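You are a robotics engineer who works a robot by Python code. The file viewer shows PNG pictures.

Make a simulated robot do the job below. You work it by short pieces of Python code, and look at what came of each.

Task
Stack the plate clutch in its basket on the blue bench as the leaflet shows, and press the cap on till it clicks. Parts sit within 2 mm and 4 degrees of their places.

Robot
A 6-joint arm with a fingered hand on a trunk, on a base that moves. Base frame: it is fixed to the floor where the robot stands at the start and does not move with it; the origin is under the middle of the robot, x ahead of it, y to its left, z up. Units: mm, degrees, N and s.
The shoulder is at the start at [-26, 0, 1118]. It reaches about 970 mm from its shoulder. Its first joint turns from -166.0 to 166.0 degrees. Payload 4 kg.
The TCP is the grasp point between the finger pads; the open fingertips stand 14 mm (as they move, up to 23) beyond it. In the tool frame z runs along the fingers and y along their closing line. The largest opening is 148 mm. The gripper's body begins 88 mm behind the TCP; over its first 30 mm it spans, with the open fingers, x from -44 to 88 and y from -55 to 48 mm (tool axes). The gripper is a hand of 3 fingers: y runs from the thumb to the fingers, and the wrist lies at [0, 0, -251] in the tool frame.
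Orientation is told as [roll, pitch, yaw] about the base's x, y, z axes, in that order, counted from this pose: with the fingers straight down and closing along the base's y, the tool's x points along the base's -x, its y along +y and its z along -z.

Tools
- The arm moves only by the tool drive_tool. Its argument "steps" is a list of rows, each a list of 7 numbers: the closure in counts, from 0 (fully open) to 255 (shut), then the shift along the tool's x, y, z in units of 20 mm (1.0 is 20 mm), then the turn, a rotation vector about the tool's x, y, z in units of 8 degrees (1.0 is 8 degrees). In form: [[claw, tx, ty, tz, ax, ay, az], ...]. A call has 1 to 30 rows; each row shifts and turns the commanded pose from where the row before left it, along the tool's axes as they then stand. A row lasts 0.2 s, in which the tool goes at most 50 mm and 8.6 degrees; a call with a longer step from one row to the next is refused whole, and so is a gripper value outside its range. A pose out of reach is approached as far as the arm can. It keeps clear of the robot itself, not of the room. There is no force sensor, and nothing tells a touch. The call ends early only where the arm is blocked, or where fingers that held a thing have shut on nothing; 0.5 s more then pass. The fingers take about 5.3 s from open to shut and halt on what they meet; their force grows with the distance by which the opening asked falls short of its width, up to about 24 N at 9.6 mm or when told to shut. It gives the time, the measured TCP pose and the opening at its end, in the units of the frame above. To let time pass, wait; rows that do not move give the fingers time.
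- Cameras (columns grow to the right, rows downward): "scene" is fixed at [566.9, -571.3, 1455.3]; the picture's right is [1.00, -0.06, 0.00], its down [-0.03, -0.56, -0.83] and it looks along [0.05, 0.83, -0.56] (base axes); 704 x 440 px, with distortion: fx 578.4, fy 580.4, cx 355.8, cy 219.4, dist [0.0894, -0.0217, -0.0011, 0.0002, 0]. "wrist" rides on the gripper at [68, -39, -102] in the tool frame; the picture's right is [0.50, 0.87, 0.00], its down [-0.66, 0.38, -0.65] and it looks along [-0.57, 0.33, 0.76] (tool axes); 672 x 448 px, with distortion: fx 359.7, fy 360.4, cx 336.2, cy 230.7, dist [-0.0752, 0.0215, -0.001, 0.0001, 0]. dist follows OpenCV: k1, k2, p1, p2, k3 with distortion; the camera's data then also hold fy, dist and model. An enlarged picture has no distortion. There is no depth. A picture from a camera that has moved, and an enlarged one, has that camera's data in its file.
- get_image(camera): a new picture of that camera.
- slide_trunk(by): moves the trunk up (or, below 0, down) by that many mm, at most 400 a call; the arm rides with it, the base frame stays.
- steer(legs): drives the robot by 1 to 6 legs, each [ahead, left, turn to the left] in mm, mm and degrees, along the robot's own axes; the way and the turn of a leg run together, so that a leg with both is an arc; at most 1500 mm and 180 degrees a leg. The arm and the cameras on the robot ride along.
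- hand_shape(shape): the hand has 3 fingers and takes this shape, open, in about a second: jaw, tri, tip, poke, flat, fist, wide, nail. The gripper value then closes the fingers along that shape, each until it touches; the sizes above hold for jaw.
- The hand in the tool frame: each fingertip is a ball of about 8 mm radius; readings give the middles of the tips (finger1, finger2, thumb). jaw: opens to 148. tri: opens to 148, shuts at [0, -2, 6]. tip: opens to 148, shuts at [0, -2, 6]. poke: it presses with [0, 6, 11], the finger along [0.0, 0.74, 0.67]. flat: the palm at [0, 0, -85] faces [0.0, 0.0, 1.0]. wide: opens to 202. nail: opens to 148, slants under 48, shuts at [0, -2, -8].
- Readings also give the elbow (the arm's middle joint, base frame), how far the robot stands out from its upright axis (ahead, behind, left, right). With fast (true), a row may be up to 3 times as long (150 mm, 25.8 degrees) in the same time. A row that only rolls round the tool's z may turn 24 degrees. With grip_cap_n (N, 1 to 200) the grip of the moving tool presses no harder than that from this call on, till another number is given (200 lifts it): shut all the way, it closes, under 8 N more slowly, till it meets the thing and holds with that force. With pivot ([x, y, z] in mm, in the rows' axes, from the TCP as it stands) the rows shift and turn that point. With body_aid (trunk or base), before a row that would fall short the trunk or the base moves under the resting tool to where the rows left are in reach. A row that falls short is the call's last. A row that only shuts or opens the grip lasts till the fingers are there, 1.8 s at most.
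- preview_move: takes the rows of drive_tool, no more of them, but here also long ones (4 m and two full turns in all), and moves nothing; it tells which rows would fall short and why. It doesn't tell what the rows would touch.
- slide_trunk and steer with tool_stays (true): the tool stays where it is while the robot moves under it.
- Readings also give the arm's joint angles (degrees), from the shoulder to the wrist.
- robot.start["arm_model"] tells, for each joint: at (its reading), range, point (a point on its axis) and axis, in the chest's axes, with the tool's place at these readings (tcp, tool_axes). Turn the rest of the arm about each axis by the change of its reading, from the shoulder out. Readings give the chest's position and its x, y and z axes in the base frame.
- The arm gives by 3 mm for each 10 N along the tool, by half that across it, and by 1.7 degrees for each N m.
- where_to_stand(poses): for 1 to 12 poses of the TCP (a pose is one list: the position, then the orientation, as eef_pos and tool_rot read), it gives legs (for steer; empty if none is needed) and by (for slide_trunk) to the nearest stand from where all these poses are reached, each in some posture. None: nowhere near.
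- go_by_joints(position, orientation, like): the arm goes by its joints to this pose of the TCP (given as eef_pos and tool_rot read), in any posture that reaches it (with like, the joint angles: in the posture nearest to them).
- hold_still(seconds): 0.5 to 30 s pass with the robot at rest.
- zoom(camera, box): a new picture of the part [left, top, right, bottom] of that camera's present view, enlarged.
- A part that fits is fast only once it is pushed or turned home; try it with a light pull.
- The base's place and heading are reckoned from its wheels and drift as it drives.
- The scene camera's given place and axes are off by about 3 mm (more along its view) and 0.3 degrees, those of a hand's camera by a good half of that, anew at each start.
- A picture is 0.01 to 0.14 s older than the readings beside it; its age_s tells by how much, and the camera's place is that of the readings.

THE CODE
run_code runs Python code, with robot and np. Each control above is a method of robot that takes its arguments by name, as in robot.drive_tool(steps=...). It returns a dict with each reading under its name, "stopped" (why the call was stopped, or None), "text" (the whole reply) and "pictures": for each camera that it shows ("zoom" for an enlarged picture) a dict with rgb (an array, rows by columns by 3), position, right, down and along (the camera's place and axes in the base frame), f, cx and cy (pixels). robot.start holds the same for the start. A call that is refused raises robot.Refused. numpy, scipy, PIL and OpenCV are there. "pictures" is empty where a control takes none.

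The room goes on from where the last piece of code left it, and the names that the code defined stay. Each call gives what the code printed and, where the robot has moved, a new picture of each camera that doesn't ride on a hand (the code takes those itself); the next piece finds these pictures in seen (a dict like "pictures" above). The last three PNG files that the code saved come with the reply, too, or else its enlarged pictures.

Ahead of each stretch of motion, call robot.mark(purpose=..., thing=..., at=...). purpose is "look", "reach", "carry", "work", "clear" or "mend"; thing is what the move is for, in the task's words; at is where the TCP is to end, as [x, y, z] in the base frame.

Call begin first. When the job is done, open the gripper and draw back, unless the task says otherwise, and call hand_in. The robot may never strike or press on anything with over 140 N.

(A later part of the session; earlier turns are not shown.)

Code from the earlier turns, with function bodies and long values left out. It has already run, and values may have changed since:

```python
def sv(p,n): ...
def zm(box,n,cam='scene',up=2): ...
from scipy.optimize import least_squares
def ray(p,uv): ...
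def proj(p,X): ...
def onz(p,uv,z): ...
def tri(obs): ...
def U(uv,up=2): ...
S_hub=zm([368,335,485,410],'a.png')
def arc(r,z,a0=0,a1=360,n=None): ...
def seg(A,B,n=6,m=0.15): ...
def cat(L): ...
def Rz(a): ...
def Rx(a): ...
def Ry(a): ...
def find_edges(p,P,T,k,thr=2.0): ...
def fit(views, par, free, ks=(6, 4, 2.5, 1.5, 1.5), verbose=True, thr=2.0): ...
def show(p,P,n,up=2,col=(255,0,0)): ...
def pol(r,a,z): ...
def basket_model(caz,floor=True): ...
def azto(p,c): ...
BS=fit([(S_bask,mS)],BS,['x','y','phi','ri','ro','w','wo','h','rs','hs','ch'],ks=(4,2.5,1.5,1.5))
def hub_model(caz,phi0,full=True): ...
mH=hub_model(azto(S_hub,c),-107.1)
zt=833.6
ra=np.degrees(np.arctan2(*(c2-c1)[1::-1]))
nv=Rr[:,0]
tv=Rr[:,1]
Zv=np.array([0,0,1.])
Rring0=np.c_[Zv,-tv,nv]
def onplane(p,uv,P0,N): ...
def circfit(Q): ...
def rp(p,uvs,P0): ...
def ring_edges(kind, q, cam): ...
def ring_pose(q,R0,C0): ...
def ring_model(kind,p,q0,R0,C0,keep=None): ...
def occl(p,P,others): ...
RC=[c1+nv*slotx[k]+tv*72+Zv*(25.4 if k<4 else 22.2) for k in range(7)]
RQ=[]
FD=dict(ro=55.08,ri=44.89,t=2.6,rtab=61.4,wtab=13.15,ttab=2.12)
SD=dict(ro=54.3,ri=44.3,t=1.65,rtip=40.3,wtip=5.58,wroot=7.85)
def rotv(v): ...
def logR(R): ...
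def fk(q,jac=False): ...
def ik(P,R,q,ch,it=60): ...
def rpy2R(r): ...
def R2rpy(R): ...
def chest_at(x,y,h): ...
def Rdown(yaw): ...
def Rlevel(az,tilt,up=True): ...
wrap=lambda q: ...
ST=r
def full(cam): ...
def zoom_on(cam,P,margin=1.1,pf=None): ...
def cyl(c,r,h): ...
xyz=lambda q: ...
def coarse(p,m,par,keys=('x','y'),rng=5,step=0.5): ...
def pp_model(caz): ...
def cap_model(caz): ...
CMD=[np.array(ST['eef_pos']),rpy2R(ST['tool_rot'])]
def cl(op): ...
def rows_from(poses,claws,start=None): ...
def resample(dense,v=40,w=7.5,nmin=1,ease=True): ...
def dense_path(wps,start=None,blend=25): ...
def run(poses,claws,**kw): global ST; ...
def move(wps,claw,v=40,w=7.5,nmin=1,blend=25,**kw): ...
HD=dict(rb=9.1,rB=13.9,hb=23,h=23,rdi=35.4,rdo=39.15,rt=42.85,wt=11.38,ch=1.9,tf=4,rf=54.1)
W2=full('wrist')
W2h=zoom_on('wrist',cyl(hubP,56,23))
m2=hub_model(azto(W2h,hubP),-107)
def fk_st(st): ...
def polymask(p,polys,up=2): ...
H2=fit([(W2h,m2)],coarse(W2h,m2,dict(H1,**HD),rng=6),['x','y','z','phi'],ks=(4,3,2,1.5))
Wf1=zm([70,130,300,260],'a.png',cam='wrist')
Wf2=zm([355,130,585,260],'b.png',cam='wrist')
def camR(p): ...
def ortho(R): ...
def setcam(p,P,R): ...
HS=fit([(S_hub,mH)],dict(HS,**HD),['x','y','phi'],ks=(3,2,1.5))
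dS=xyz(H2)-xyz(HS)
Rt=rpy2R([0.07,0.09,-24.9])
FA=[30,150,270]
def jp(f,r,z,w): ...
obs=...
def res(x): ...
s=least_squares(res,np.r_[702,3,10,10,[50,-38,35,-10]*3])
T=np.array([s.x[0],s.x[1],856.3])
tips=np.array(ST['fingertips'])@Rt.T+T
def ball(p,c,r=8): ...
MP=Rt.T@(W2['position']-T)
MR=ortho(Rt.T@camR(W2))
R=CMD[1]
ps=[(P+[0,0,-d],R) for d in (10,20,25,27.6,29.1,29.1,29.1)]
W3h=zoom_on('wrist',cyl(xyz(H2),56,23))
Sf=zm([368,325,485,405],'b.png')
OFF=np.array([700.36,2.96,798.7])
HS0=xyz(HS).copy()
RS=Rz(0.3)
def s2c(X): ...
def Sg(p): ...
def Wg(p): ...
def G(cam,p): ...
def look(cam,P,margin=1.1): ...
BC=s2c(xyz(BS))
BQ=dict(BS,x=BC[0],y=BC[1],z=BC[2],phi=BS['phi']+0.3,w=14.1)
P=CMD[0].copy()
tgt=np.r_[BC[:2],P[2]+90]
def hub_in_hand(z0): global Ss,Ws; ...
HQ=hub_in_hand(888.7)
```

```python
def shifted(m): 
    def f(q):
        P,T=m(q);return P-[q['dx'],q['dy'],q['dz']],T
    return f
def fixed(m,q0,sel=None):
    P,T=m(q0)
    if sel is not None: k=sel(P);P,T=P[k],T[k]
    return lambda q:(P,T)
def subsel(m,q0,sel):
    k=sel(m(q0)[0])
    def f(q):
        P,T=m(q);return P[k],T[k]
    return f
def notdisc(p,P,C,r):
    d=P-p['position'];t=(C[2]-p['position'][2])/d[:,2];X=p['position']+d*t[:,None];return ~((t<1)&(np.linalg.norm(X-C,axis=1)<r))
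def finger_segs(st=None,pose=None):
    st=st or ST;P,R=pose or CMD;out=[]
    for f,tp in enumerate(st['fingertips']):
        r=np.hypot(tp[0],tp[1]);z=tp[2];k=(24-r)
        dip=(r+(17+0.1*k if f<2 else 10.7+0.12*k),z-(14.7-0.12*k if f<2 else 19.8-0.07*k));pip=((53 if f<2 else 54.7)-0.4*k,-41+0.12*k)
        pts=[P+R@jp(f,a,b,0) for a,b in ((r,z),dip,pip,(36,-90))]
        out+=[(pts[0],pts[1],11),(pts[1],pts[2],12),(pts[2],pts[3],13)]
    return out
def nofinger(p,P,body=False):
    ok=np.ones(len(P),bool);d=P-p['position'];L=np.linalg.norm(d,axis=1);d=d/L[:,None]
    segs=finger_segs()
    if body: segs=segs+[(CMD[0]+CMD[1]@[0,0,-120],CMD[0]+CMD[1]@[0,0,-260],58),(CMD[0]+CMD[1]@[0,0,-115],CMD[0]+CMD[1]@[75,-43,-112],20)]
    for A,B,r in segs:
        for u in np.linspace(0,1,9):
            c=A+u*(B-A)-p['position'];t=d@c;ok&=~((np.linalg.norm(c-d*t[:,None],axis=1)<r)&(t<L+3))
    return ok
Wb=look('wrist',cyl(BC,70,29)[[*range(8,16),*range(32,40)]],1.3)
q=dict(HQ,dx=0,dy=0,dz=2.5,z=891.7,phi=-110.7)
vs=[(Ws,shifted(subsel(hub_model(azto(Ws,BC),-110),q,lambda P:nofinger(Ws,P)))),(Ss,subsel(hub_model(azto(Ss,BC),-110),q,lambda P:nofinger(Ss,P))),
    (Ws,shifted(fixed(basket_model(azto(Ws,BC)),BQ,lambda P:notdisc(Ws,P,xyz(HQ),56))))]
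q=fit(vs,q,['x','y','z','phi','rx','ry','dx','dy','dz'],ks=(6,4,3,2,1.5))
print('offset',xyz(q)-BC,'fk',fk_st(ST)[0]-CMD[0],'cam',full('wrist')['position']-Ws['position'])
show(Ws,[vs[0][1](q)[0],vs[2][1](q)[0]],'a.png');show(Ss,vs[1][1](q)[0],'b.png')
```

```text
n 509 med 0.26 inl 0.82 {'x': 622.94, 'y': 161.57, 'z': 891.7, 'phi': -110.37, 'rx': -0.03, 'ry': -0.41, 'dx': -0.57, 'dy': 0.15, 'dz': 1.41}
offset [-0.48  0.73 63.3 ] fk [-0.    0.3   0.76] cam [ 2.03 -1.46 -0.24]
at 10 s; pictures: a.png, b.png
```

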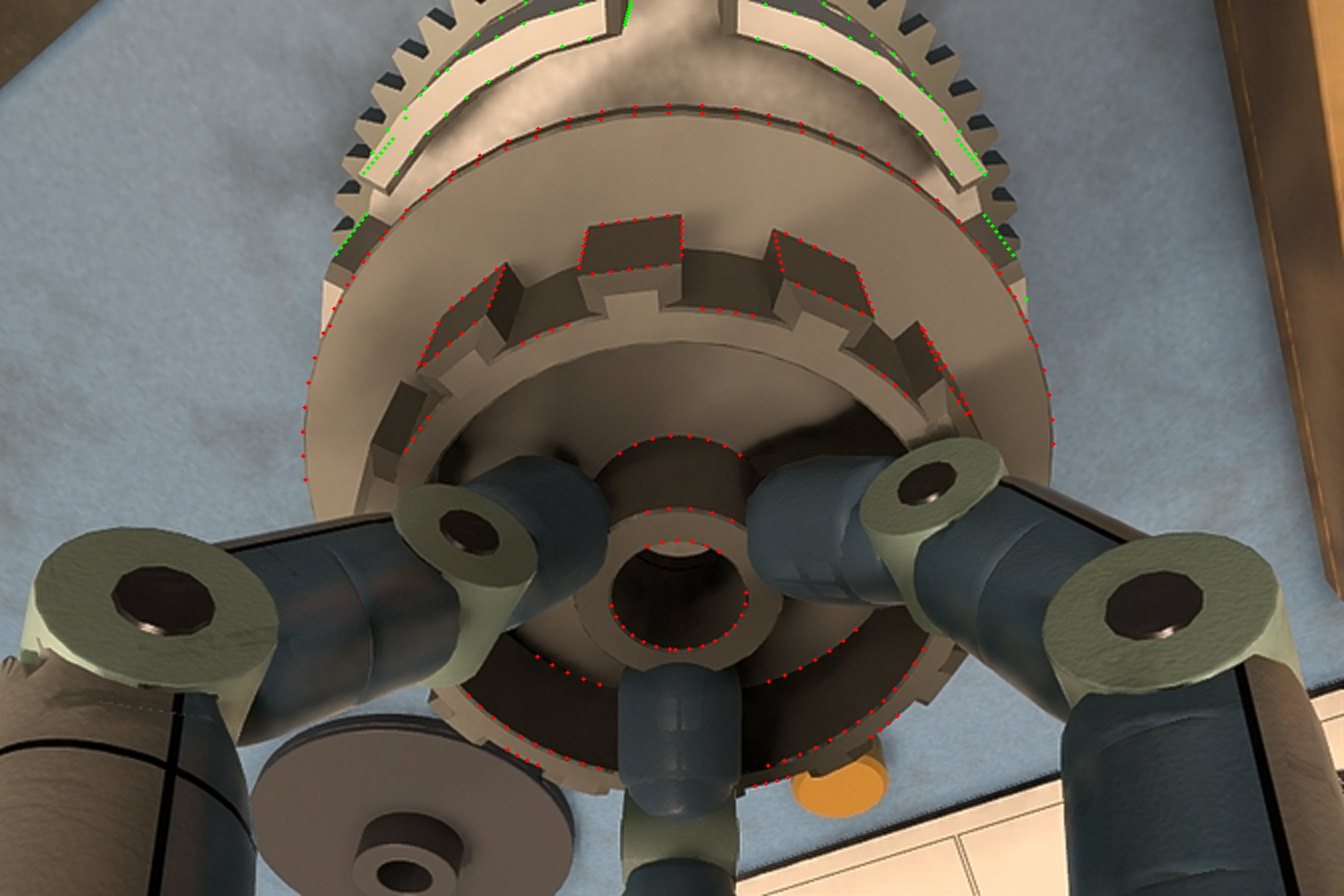

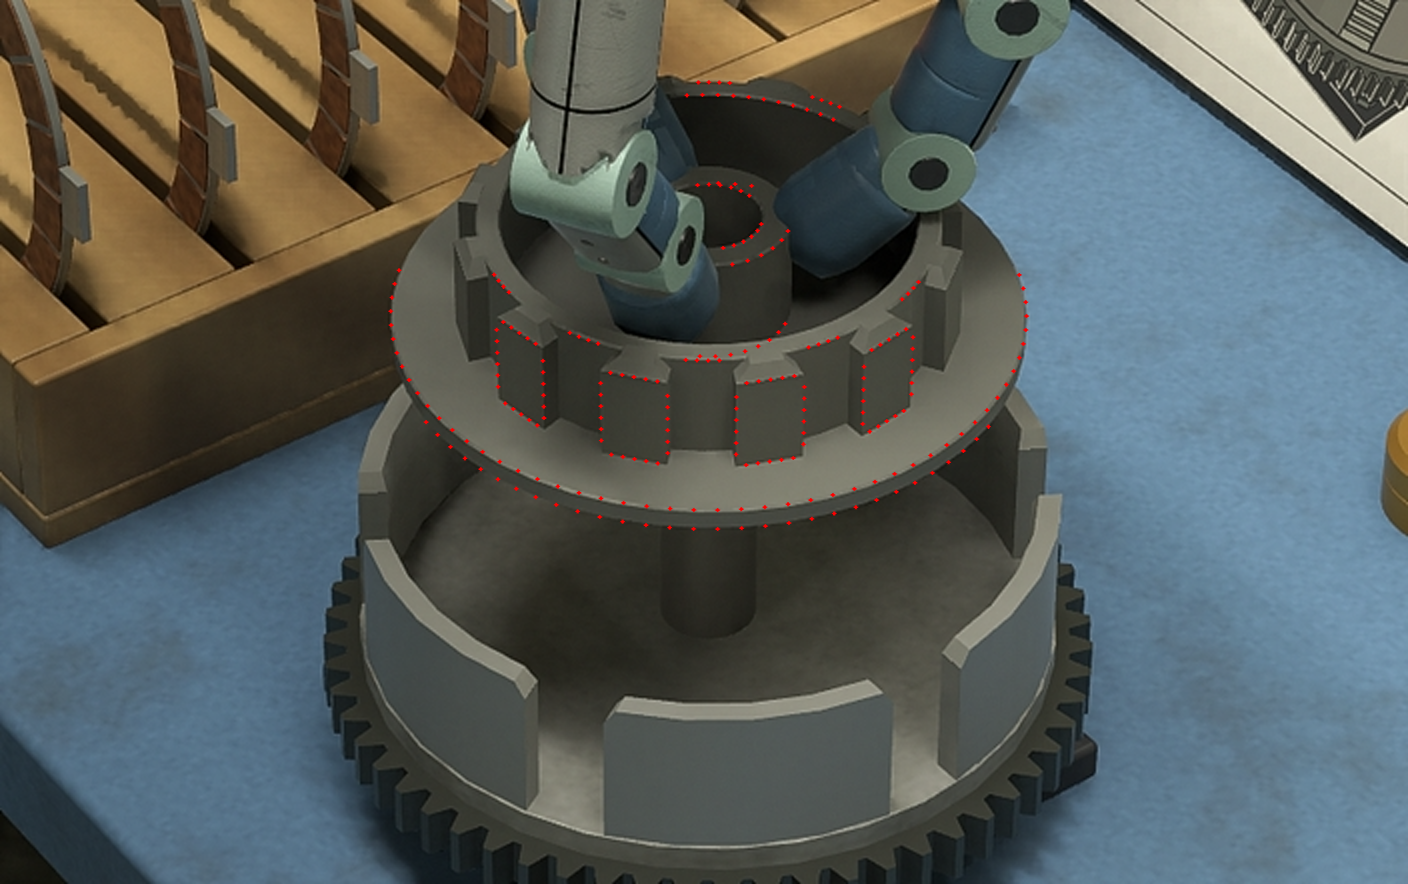

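```python
P=CMD[0]+[0.45,-0.7,0];R=Rdown(-26.6)
run([(P+[0,0,-d],R) for d in (4,9,13,18,26,35,44,52,58,61.5,62.8)],255)
Ss=look('scene',cyl(BC,66,40));Ws=look('wrist',cyl(BC,66,30))
q=dict(HD,x=BC[0],y=BC[1],z=BC[2]+0.6,phi=-109.7,rx=0,ry=0)
for p,n in ((Ws,'a.png'),(Ss,'b.png')): show(p,[hub_model(azto(p,BC),-109.6,False)(q)[0]],n)
```

```text
t 12.4 rows 11 pos [623.7 160.5 855.5] err [-0.17  0.36  1.8 ] [ 0.18 -0.31 -0.1 ] open 24.4 [[15.8, 10.1, 5.8], [-15.9, 9.6, 4.8], [0.5, -19.4, 5.6]] q [1.7, 36.1, 0.0, 99.1, 0.3, 36.5, -40.0] trunk [-268.0, 49.0]
at 12 s; pictures: scene, a.png, b.png
```

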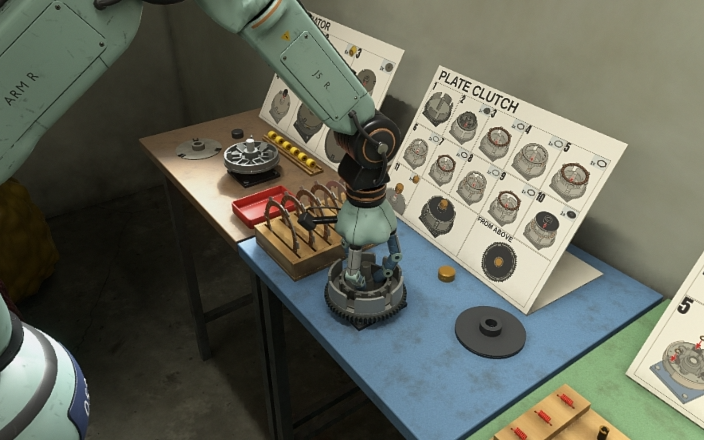

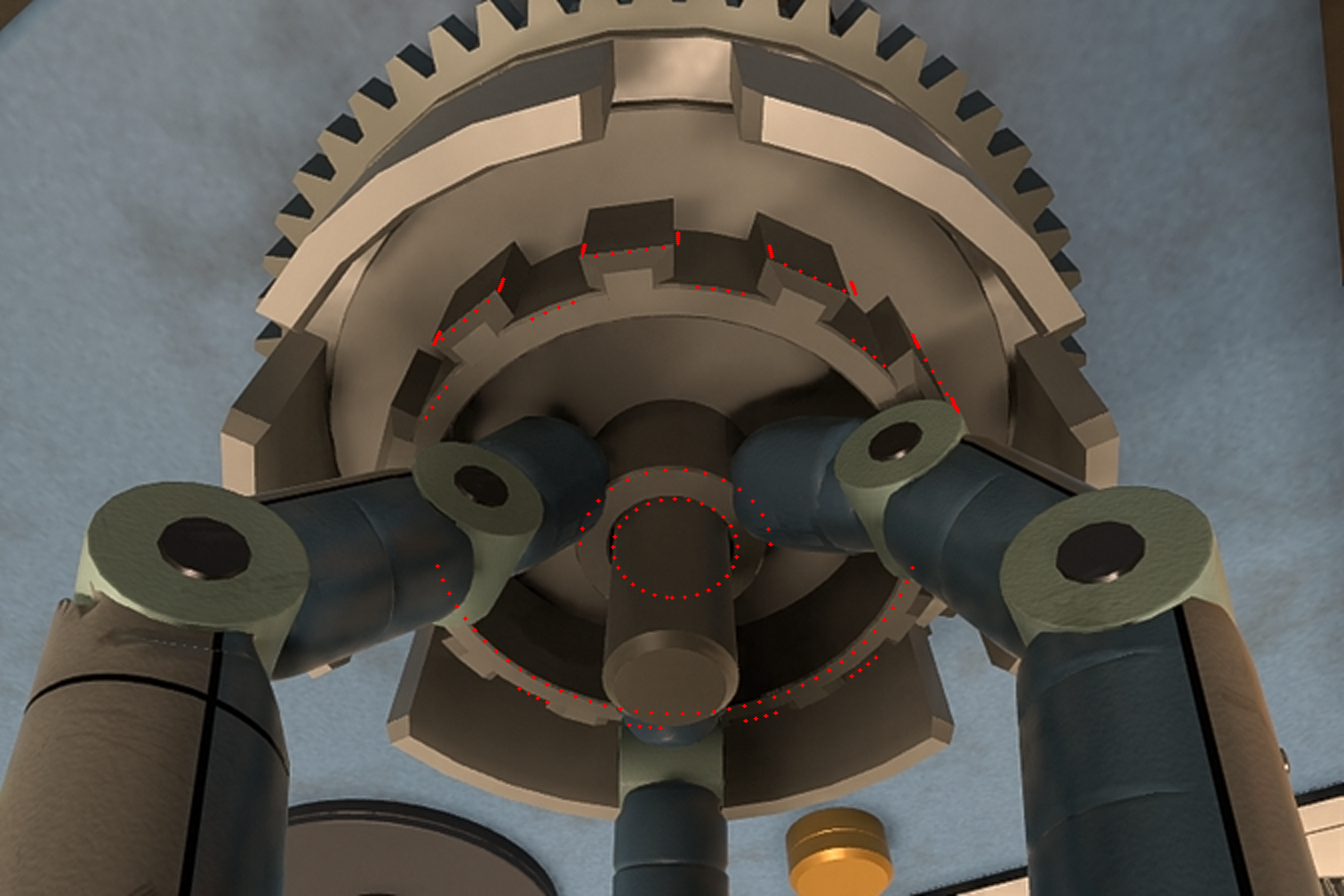

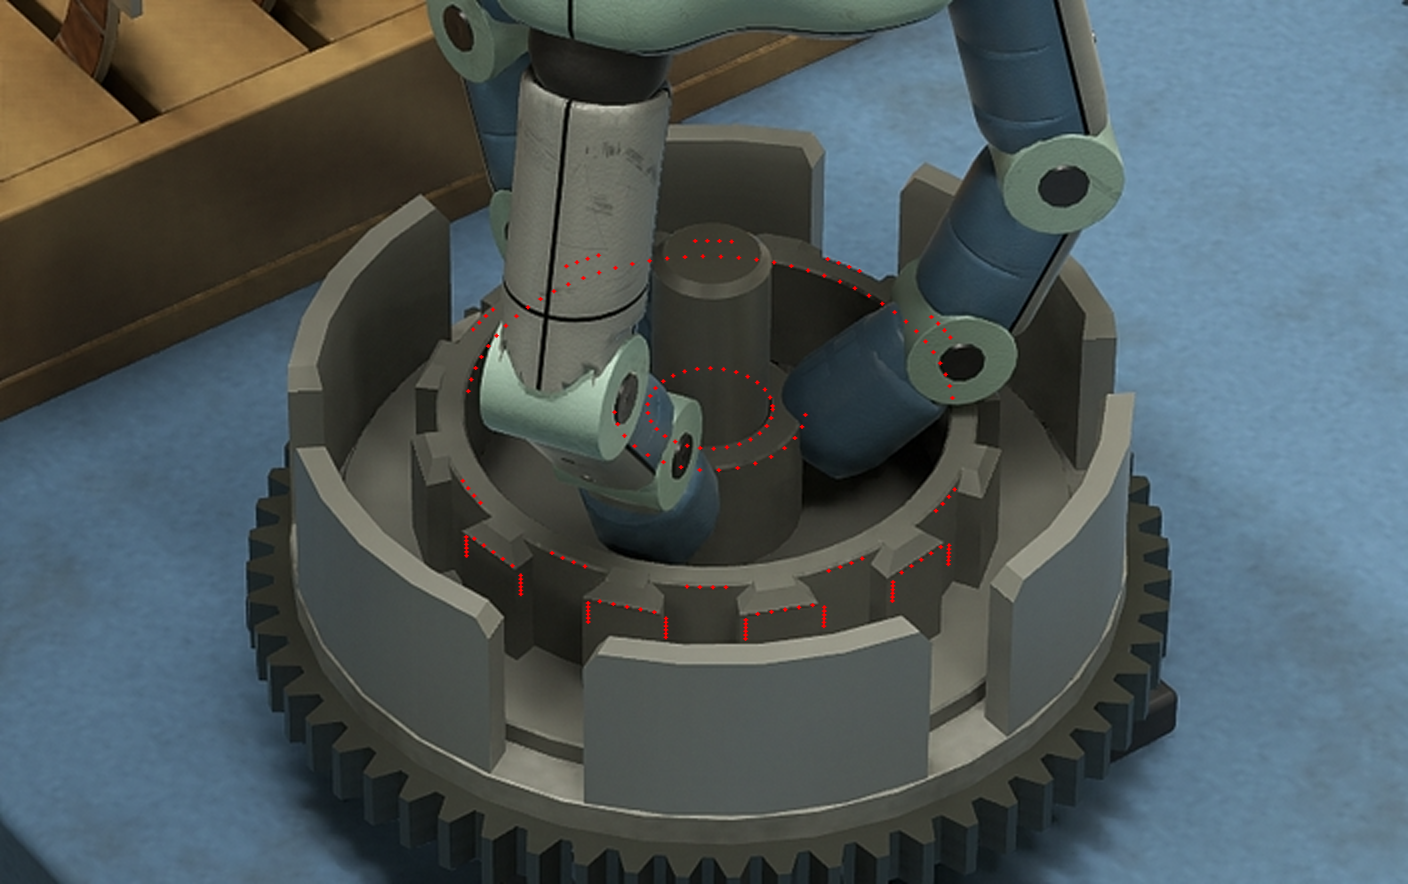

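```python
RCc=[s2c(ring_pose(RQ[k],Rring0,RC[k])[1]) for k in range(7)];Rrc=RS@Rring0;nc=RS@nv;tc=RS@tv;RACK_R=Rdown(ra+0.3-90);ZT=zt+3.7
print(np.array(RCc))
def rack_pose(k): return RCc[k]+nc*(3.1 if k<4 else 2.9)+Zv*(55.2 if k<4 else 54.5)
P=CMD[0].copy();R=CMD[1];g=rack_pose(0)
robot.mark(purpose='clear',thing='hub',at=(P+[0,0,45]).round().tolist())
run([(P,R),(P+[0,0,1.5],R),(P+[0,0,6],R),(P+[0,0,22],R),(P+[0,0,45],R)],cl(32))
robot.mark(purpose='reach',thing='friction plate',at=g.round().tolist())
move([(P+(g-P)*[.3,.3,0]+[0,0,95],Rdown(-36)),(g+[0,0,26],RACK_R)],cl(20),blend=50)
def rack_look(k,present,sv_=True):
    global Ws,rq,rm
    kind='F' if k<4 else 'S'
    q=dict(FD if k<4 else SD,x=0,y=0,z=0,a=0,b=RQ[k]['b'],phi=RQ[k]['phi'])
    Ws=look('wrist',arc(62,0,-110,110,20)[0]@Rrc.T+RCc[k])
    rm=ring_model(kind,Ws,q,Rrc,RCc[k],lambda P:(P[:,2]>ZT+2)&nofinger(Ws,P)&occl(Ws,P,[(RCc[j],nc) for j in present if j!=k]))
    q=coarse(Ws,rm,q,('y','z'),3,0.5)
    rq=fit([(Ws,rm)],q,['x','y','z'],ks=(4,3,2,1.5))
    if sv_: show(Ws,rm(rq)[0],'a.png')
    return Rrc@xyz(rq)
d=rack_look(0,range(7));print(d)
Ss=look('scene',cyl(BC,66,40));mh=hub_model(azto(Ss,BC),-110,False)
HB=fit([(Ss,mh)],dict(HD,x=BC[0],y=BC[1],z=BC[2]+0.6,phi=-109.7),['x','y','phi'],ks=(3,2,1.5));show(Ss,mh(HB)[0],'b.png')
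```

```text
[[479.91 290.99 861.81]
 [506.93 308.3  861.84]
 [533.98 325.59 861.89]
 [561.01 342.91 861.86]
 [588.04 360.22 859.34]
 [615.07 377.54 859.38]
 [642.09 394.86 859.39]]
t 14.3 rows 5 pos [621.6 161.1 898.2] err [-2.27  0.96 -0.5 ] [ 0.18 -0.31 -0.1 ] open 32.6 [[20.6, 12.7, 4.6], [-20.5, 12.0, 5.4], [0.4, -23.6, 6.1]] q [1.7, 31.4, 0.0, 99.1, 0.3, 41.2, -39.9] trunk [-268.0, 49.0]
t 16.2 rows 7 pos [481.8 292.6 943.8] err [-0.72 -0.06  0.79] [ 0.11 -0.17  0.01] open 20.7 [[15.8, 8.9, 5.8], [-16.3, 8.8, 6.2], [0.5, -17.7, 6.0]] q [-20.6, 22.3, 0.0, 107.5, -4.3, 42.5, 16.0] trunk [-268.0, 49.0]
n 121 med 0.36 inl 0.74 {'x': 0.02, 'y': 3.19, 'z': 0.59}
[ 2.21 -2.37  0.02]
n 143 med 0.25 inl 0.9 {'x': 622.97, 'y': 160.99, 'phi': -110.16}
at 16 s; pictures: scene, a.png, b.png
```

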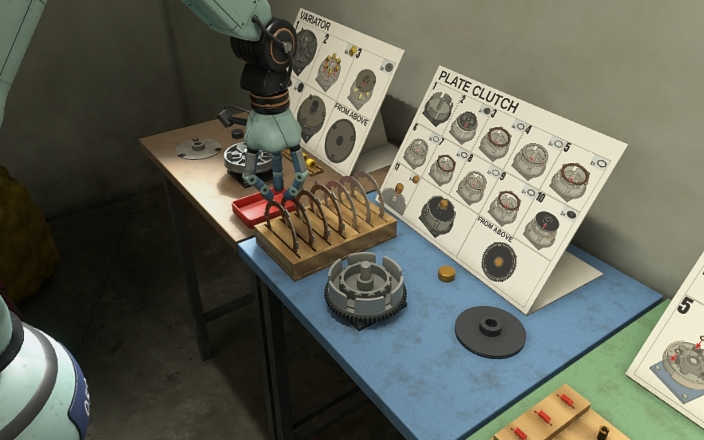

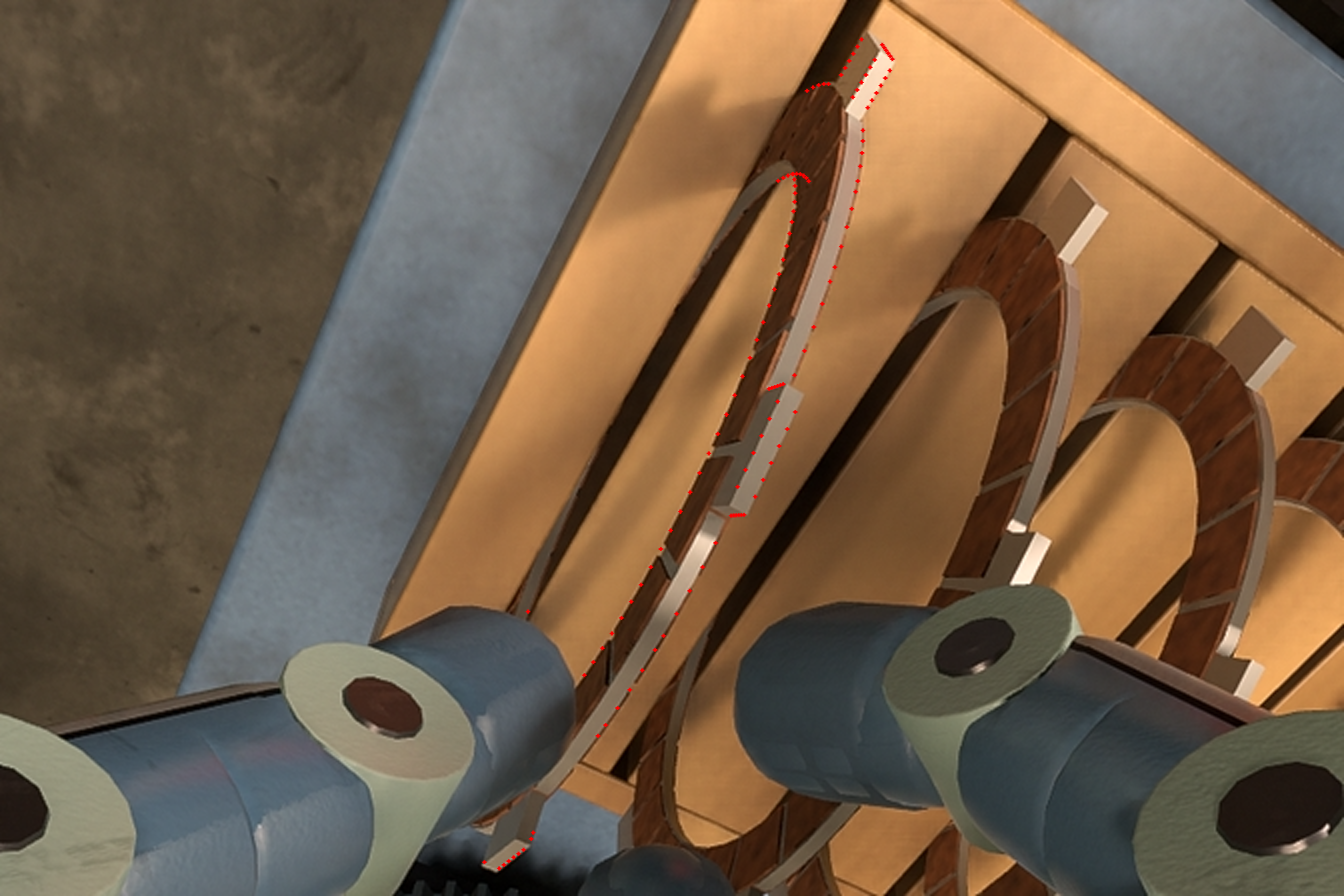

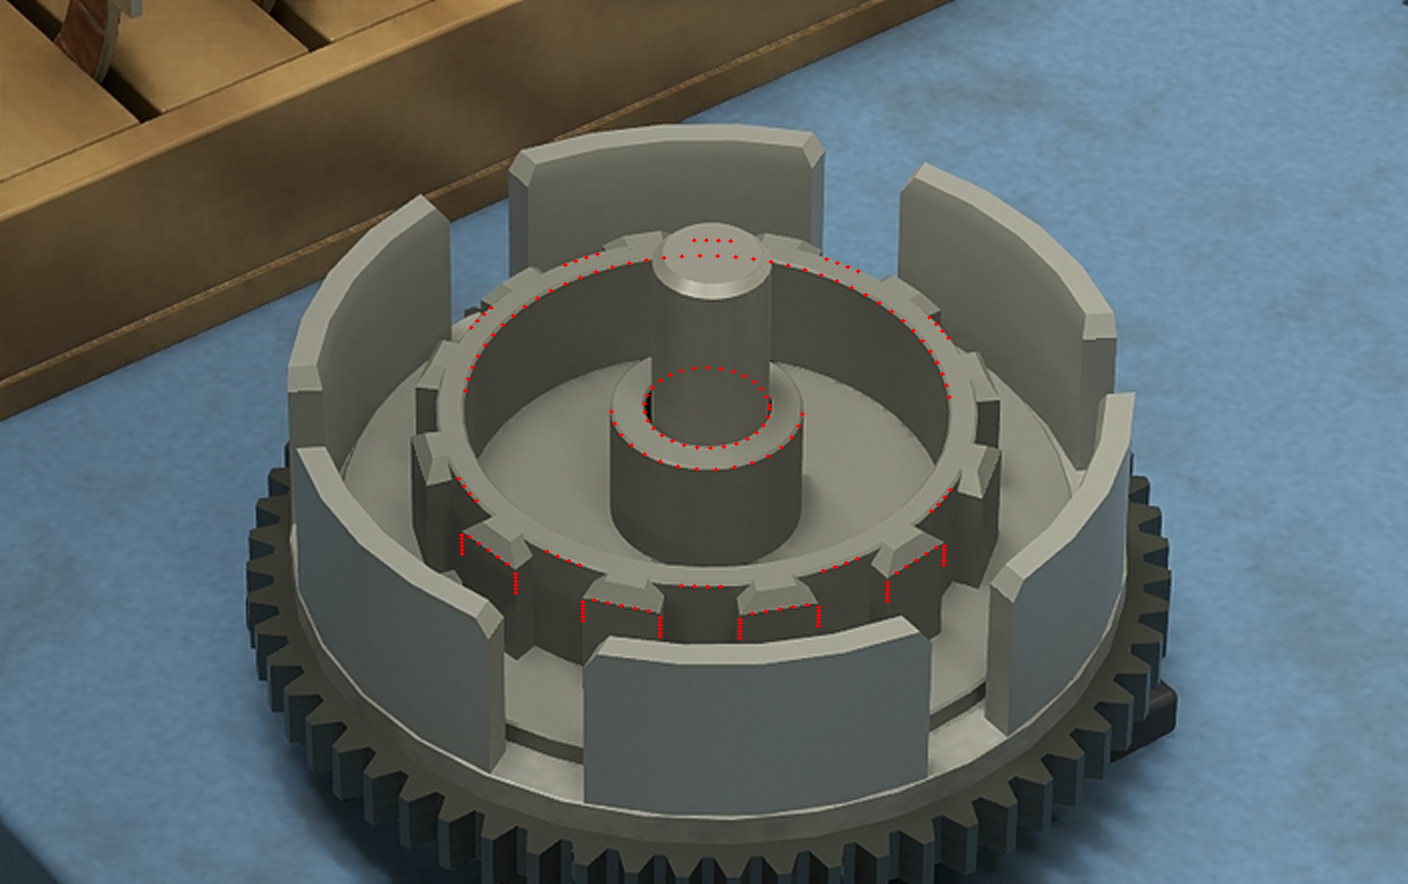

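```python
def rack_cam(present,ks=None):
    global Ws
    ks=ks or present
    Ws=look('wrist',np.vstack([arc(62,0,-110,110,20)[0]@Rrc.T+RCc[k] for k in ks]))
    PT_=[]
    for k in ks:
        q=dict(FD if k<4 else SD,x=0,y=0,z=0,a=0,b=RQ[k]['b'],phi=RQ[k]['phi'])
        PT_.append(ring_model('F' if k<4 else 'S',Ws,q,Rrc,RCc[k],lambda P:(P[:,2]>ZT+2)&nofinger(Ws,P)&occl(Ws,P,[(RCc[j],nc) for j in present if j!=k]))(q))
    P,T=cat(PT_);m=lambda q:(P+xyz(q),T)
    q=fit([(Ws,m)],coarse(Ws,m,dict(x=0,y=0,z=0),rng=4),['x','y','z'],ks=(4,3,2,1.5));show(Ws,m(q)[0],'a.png');return xyz(q)
d=rack_cam(range(7),range(5));print(d,d@nc,d@tc,'fk',fk_st(ST)[0]-CMD[0],'cam',full('wrist')['position']-Ws['position'])
Ss=look('scene',cyl(CMD[0]-[0,0,40],55,90));show(Ss,np.vstack([ball(Ss,c) for c in np.array(ST['fingertips'])@CMD[1].T+CMD[0]-d]),'b.png')
```

```text
n 541 med 0.36 inl 0.78 {'x': 1.81, 'y': -1.83, 'z': 0.27}
[ 1.81 -1.83  0.27] 0.5345247609573369 -2.5149210726373608 fk [-0.65  0.37  1.33] cam [-0.16 -2.71 -0.34]
at 16 s; pictures: a.png, b.png
```

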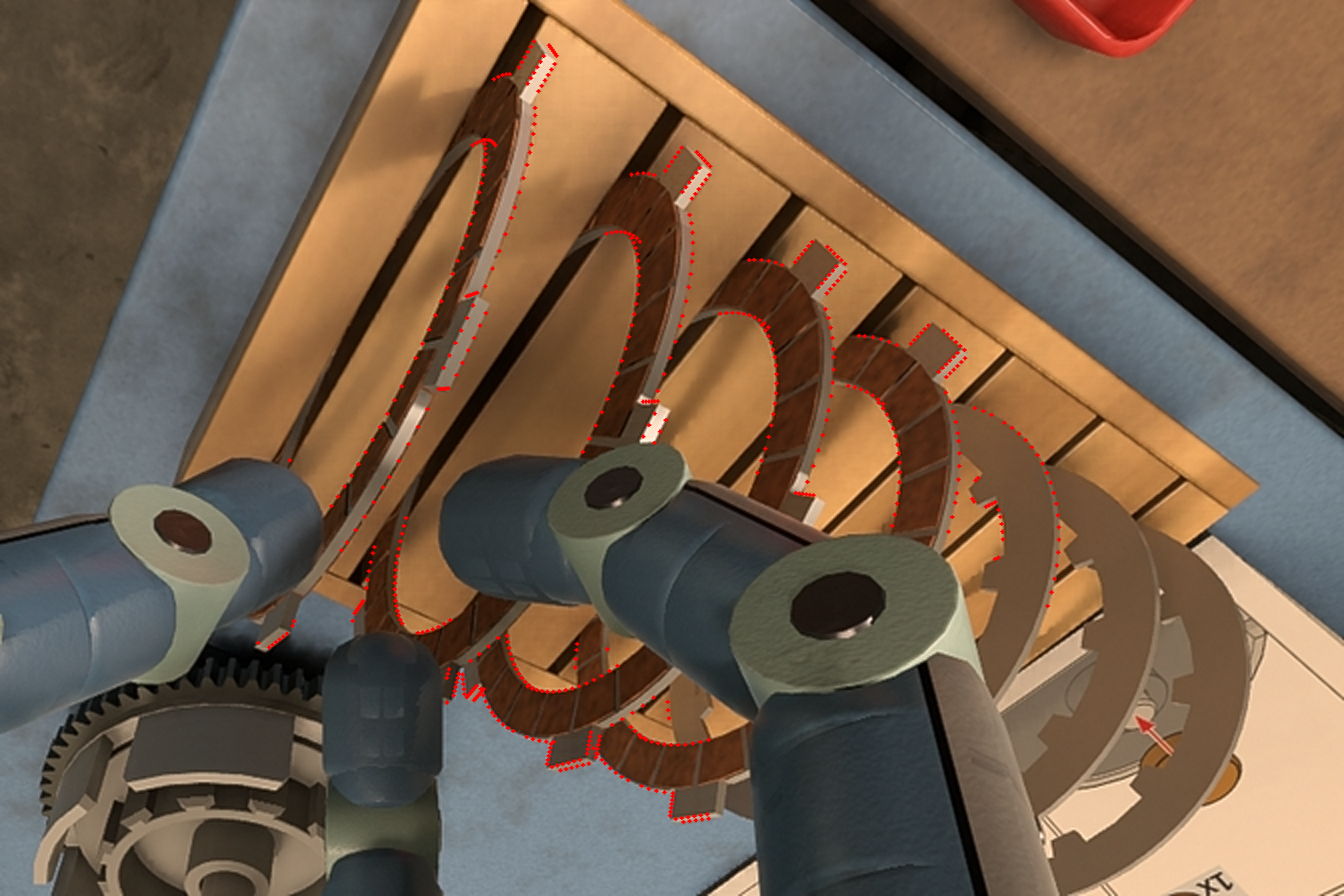

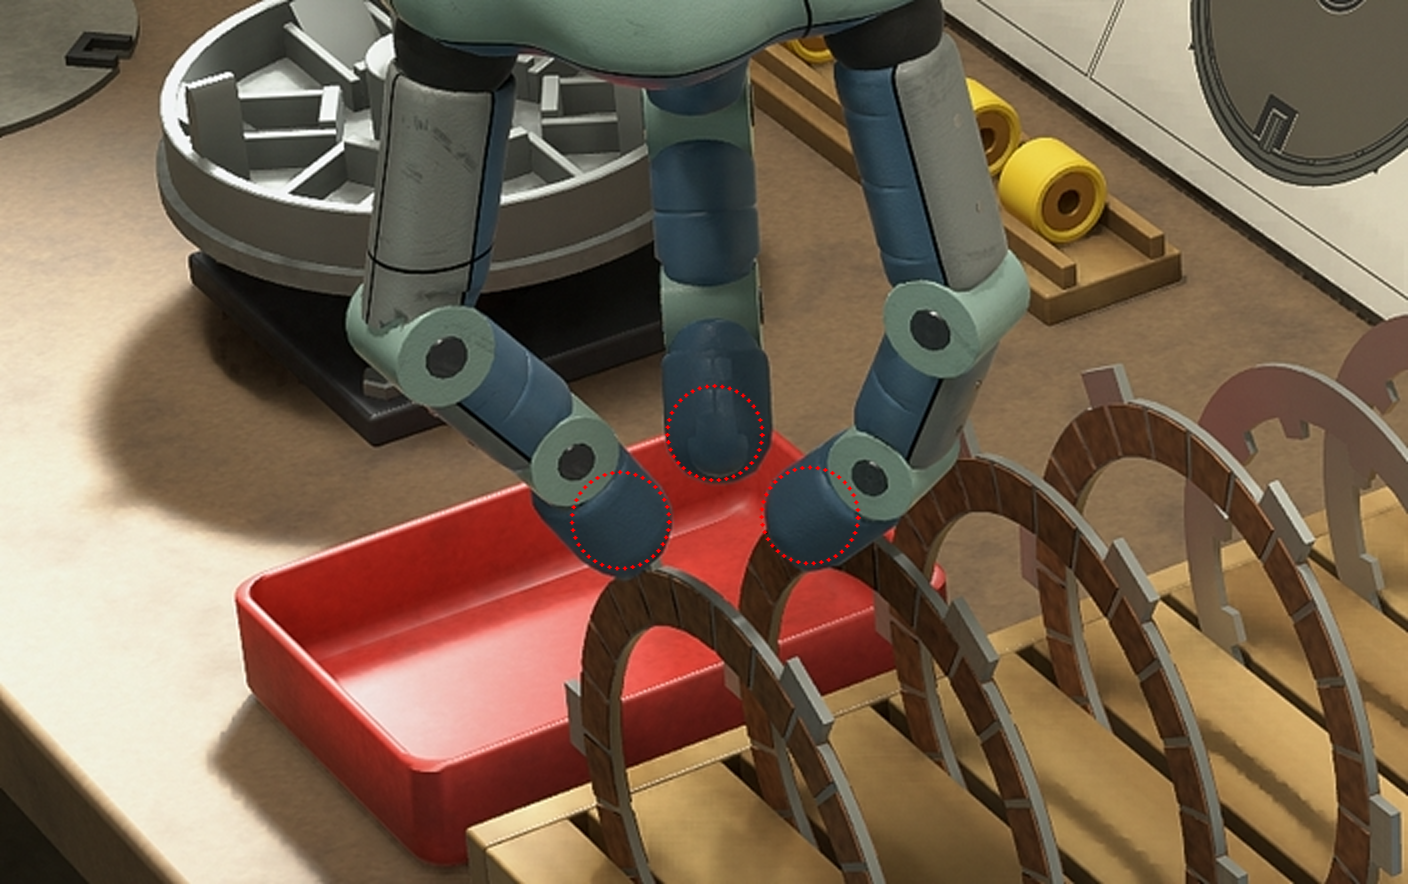

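```python
DR=np.array([1.9,-2.0,0.2]);g=rack_pose(0)+DR
run([(g+[0,0,h],RACK_R) for h in (16,6,1,0,0,0)],[cl(20)]*3+[255]*3)
def tipsW(): return np.array(ST['fingertips'])@CMD[1].T+CMD[0]
print((tipsW()-DR-RCc[0])@Rrc)
Ss=look('scene',cyl(CMD[0]-[0,0,50],55,70));Ws=look('wrist',cyl(CMD[0]-[0,0,30],40,30))
show(Ss,np.vstack([ball(Ss,c) for c in tipsW()-DR]),'b.png');show(Ws,np.vstack([ball(Ws,c) for c in tipsW()]),'a.png')
```

```text
t 17.8 rows 6 pos [484.  291.5 917. ] err [-0.42  0.84 -0.21] [ 0.25 -0.2   0.01] open 3.2 [[5.8, 3.6, 6.4], [-8.1, 4.7, 6.2], [-0.5, -12.7, 5.4]] q [-19.9, 25.2, 0.0, 108.1, -4.3, 38.9, 15.5] trunk [-268.0, 49.0]
[[48.8 -5.8  6.7]
 [49.   8.1  7.8]
 [49.8  0.5 -9.6]]
at 18 s; pictures: scene, b.png, a.png
```

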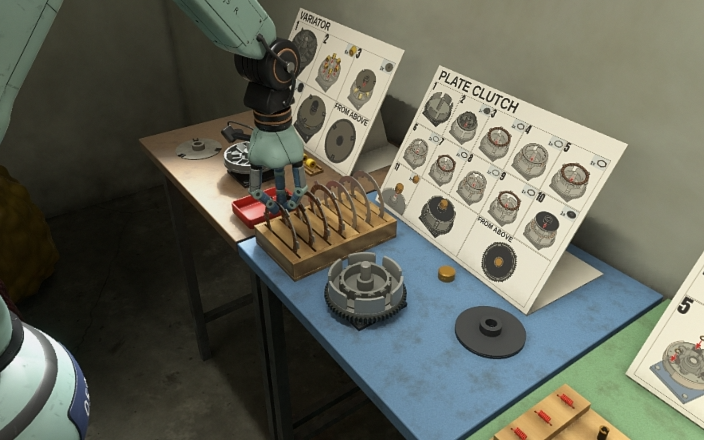

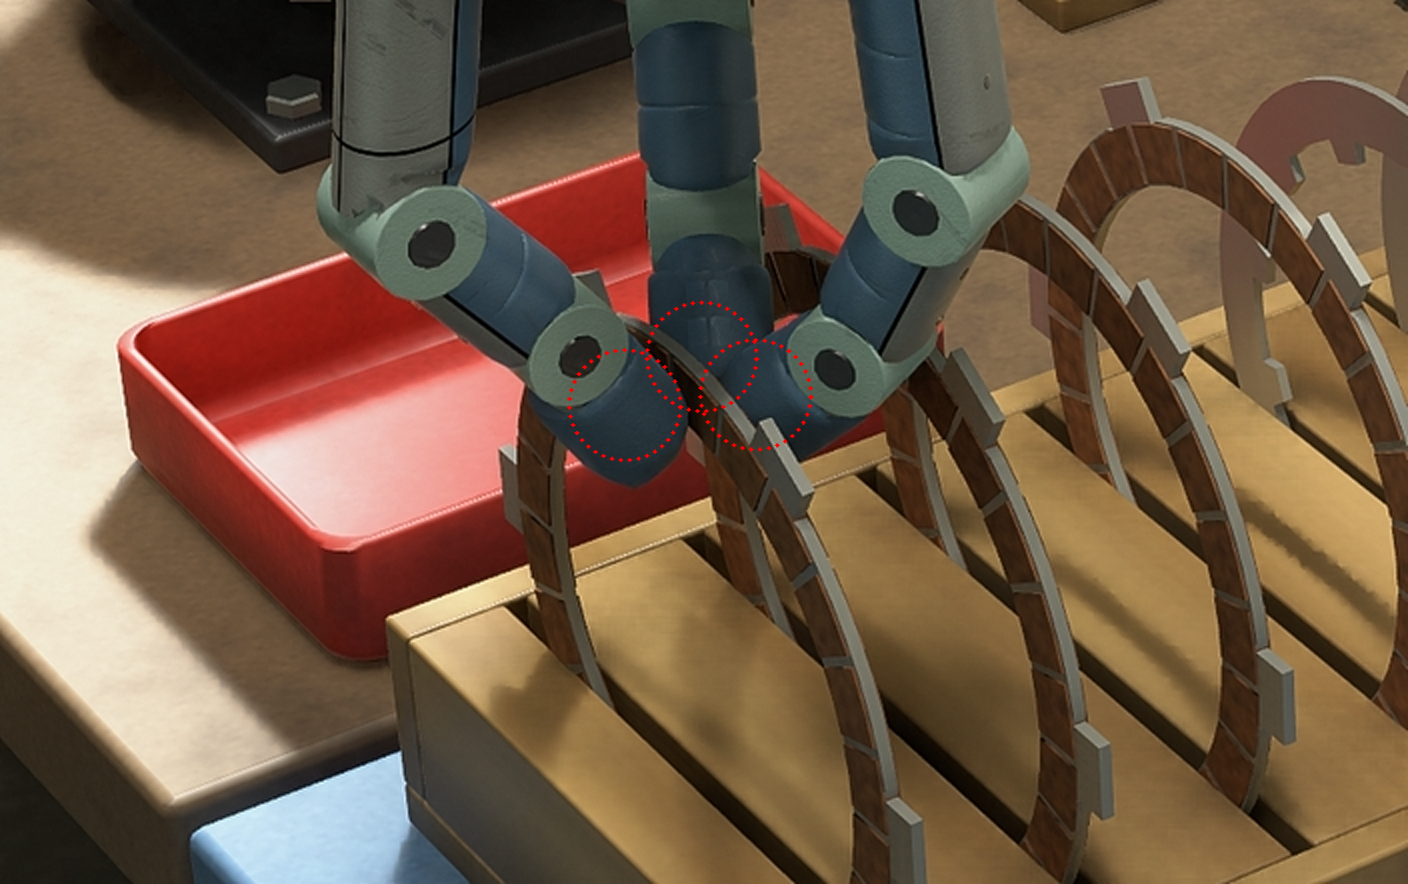

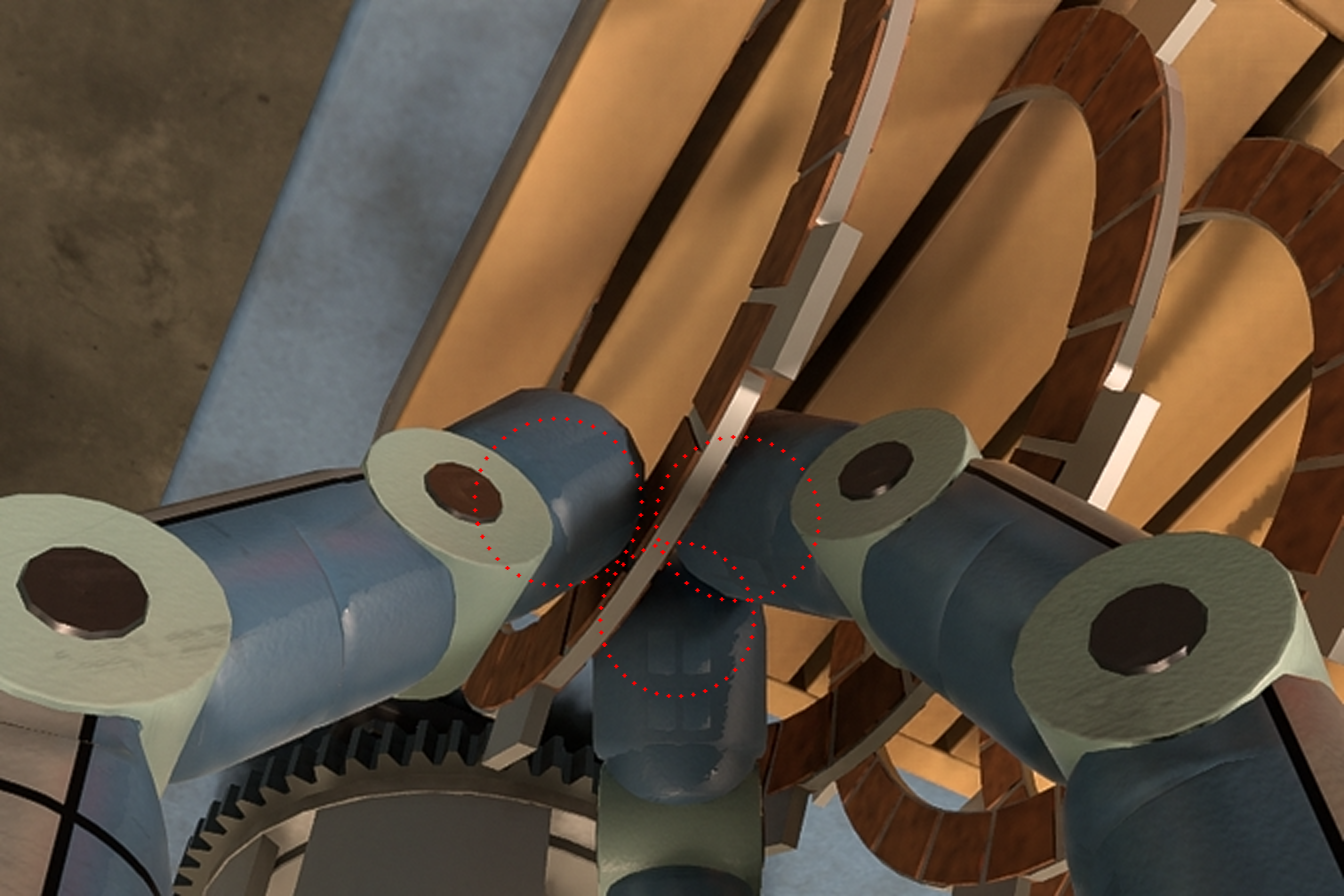

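```python
robot.mark(purpose='carry',thing='friction plate',at=[626,108,882])
P=CMD[0].copy()
run([(P+[0,0,h],RACK_R) for h in (6,18,36,60,82,95)],255)
RT0=np.c_[[0,0,-1.],[1,0,0],[0,-1,0]];print(np.linalg.det(RT0))   # ring axes in the tool frame: x to the grip, z to the thumb
CT0=np.array([0,-4,55.2])
def ring_world(q): return ring_pose(q,CMD[1]@RT0,CMD[0]+CMD[1]@CT0)
def ring_pts(q,r=62): R,C=ring_world(q);return arc(r,0,n=24)[0]@R.T+C
IH=dict(FD,x=0,y=0,z=0,a=0,b=0,phi=30)
Ws=look('wrist',ring_pts(IH),1.2);Ss=look('scene',ring_pts(IH),1.2);Ss['position']=Ss['position']+DR
for p,n in ((Ws,'a.png'),(Ss,'b.png')): show(p,ring_model('F',p,IH,CMD[1]@RT0,CMD[0]+CMD[1]@CT0,lambda P:nofinger(p,P))(IH)[0],n)
```

```text
t 19.5 rows 6 pos [ 483.8  290.  1012.4] err [-0.62 -0.66  0.19] [ 0.25 -0.2   0.01] open 4.5 [[4.2, 3.5, 4.5], [-3.6, 3.4, 3.1], [-0.3, -8.9, 4.3]] q [-20.6, 16.2, 0.0, 104.2, -3.6, 51.9, 15.1] trunk [-268.0, 49.0]
1.0
at 19 s; pictures: scene, a.png, b.png
```

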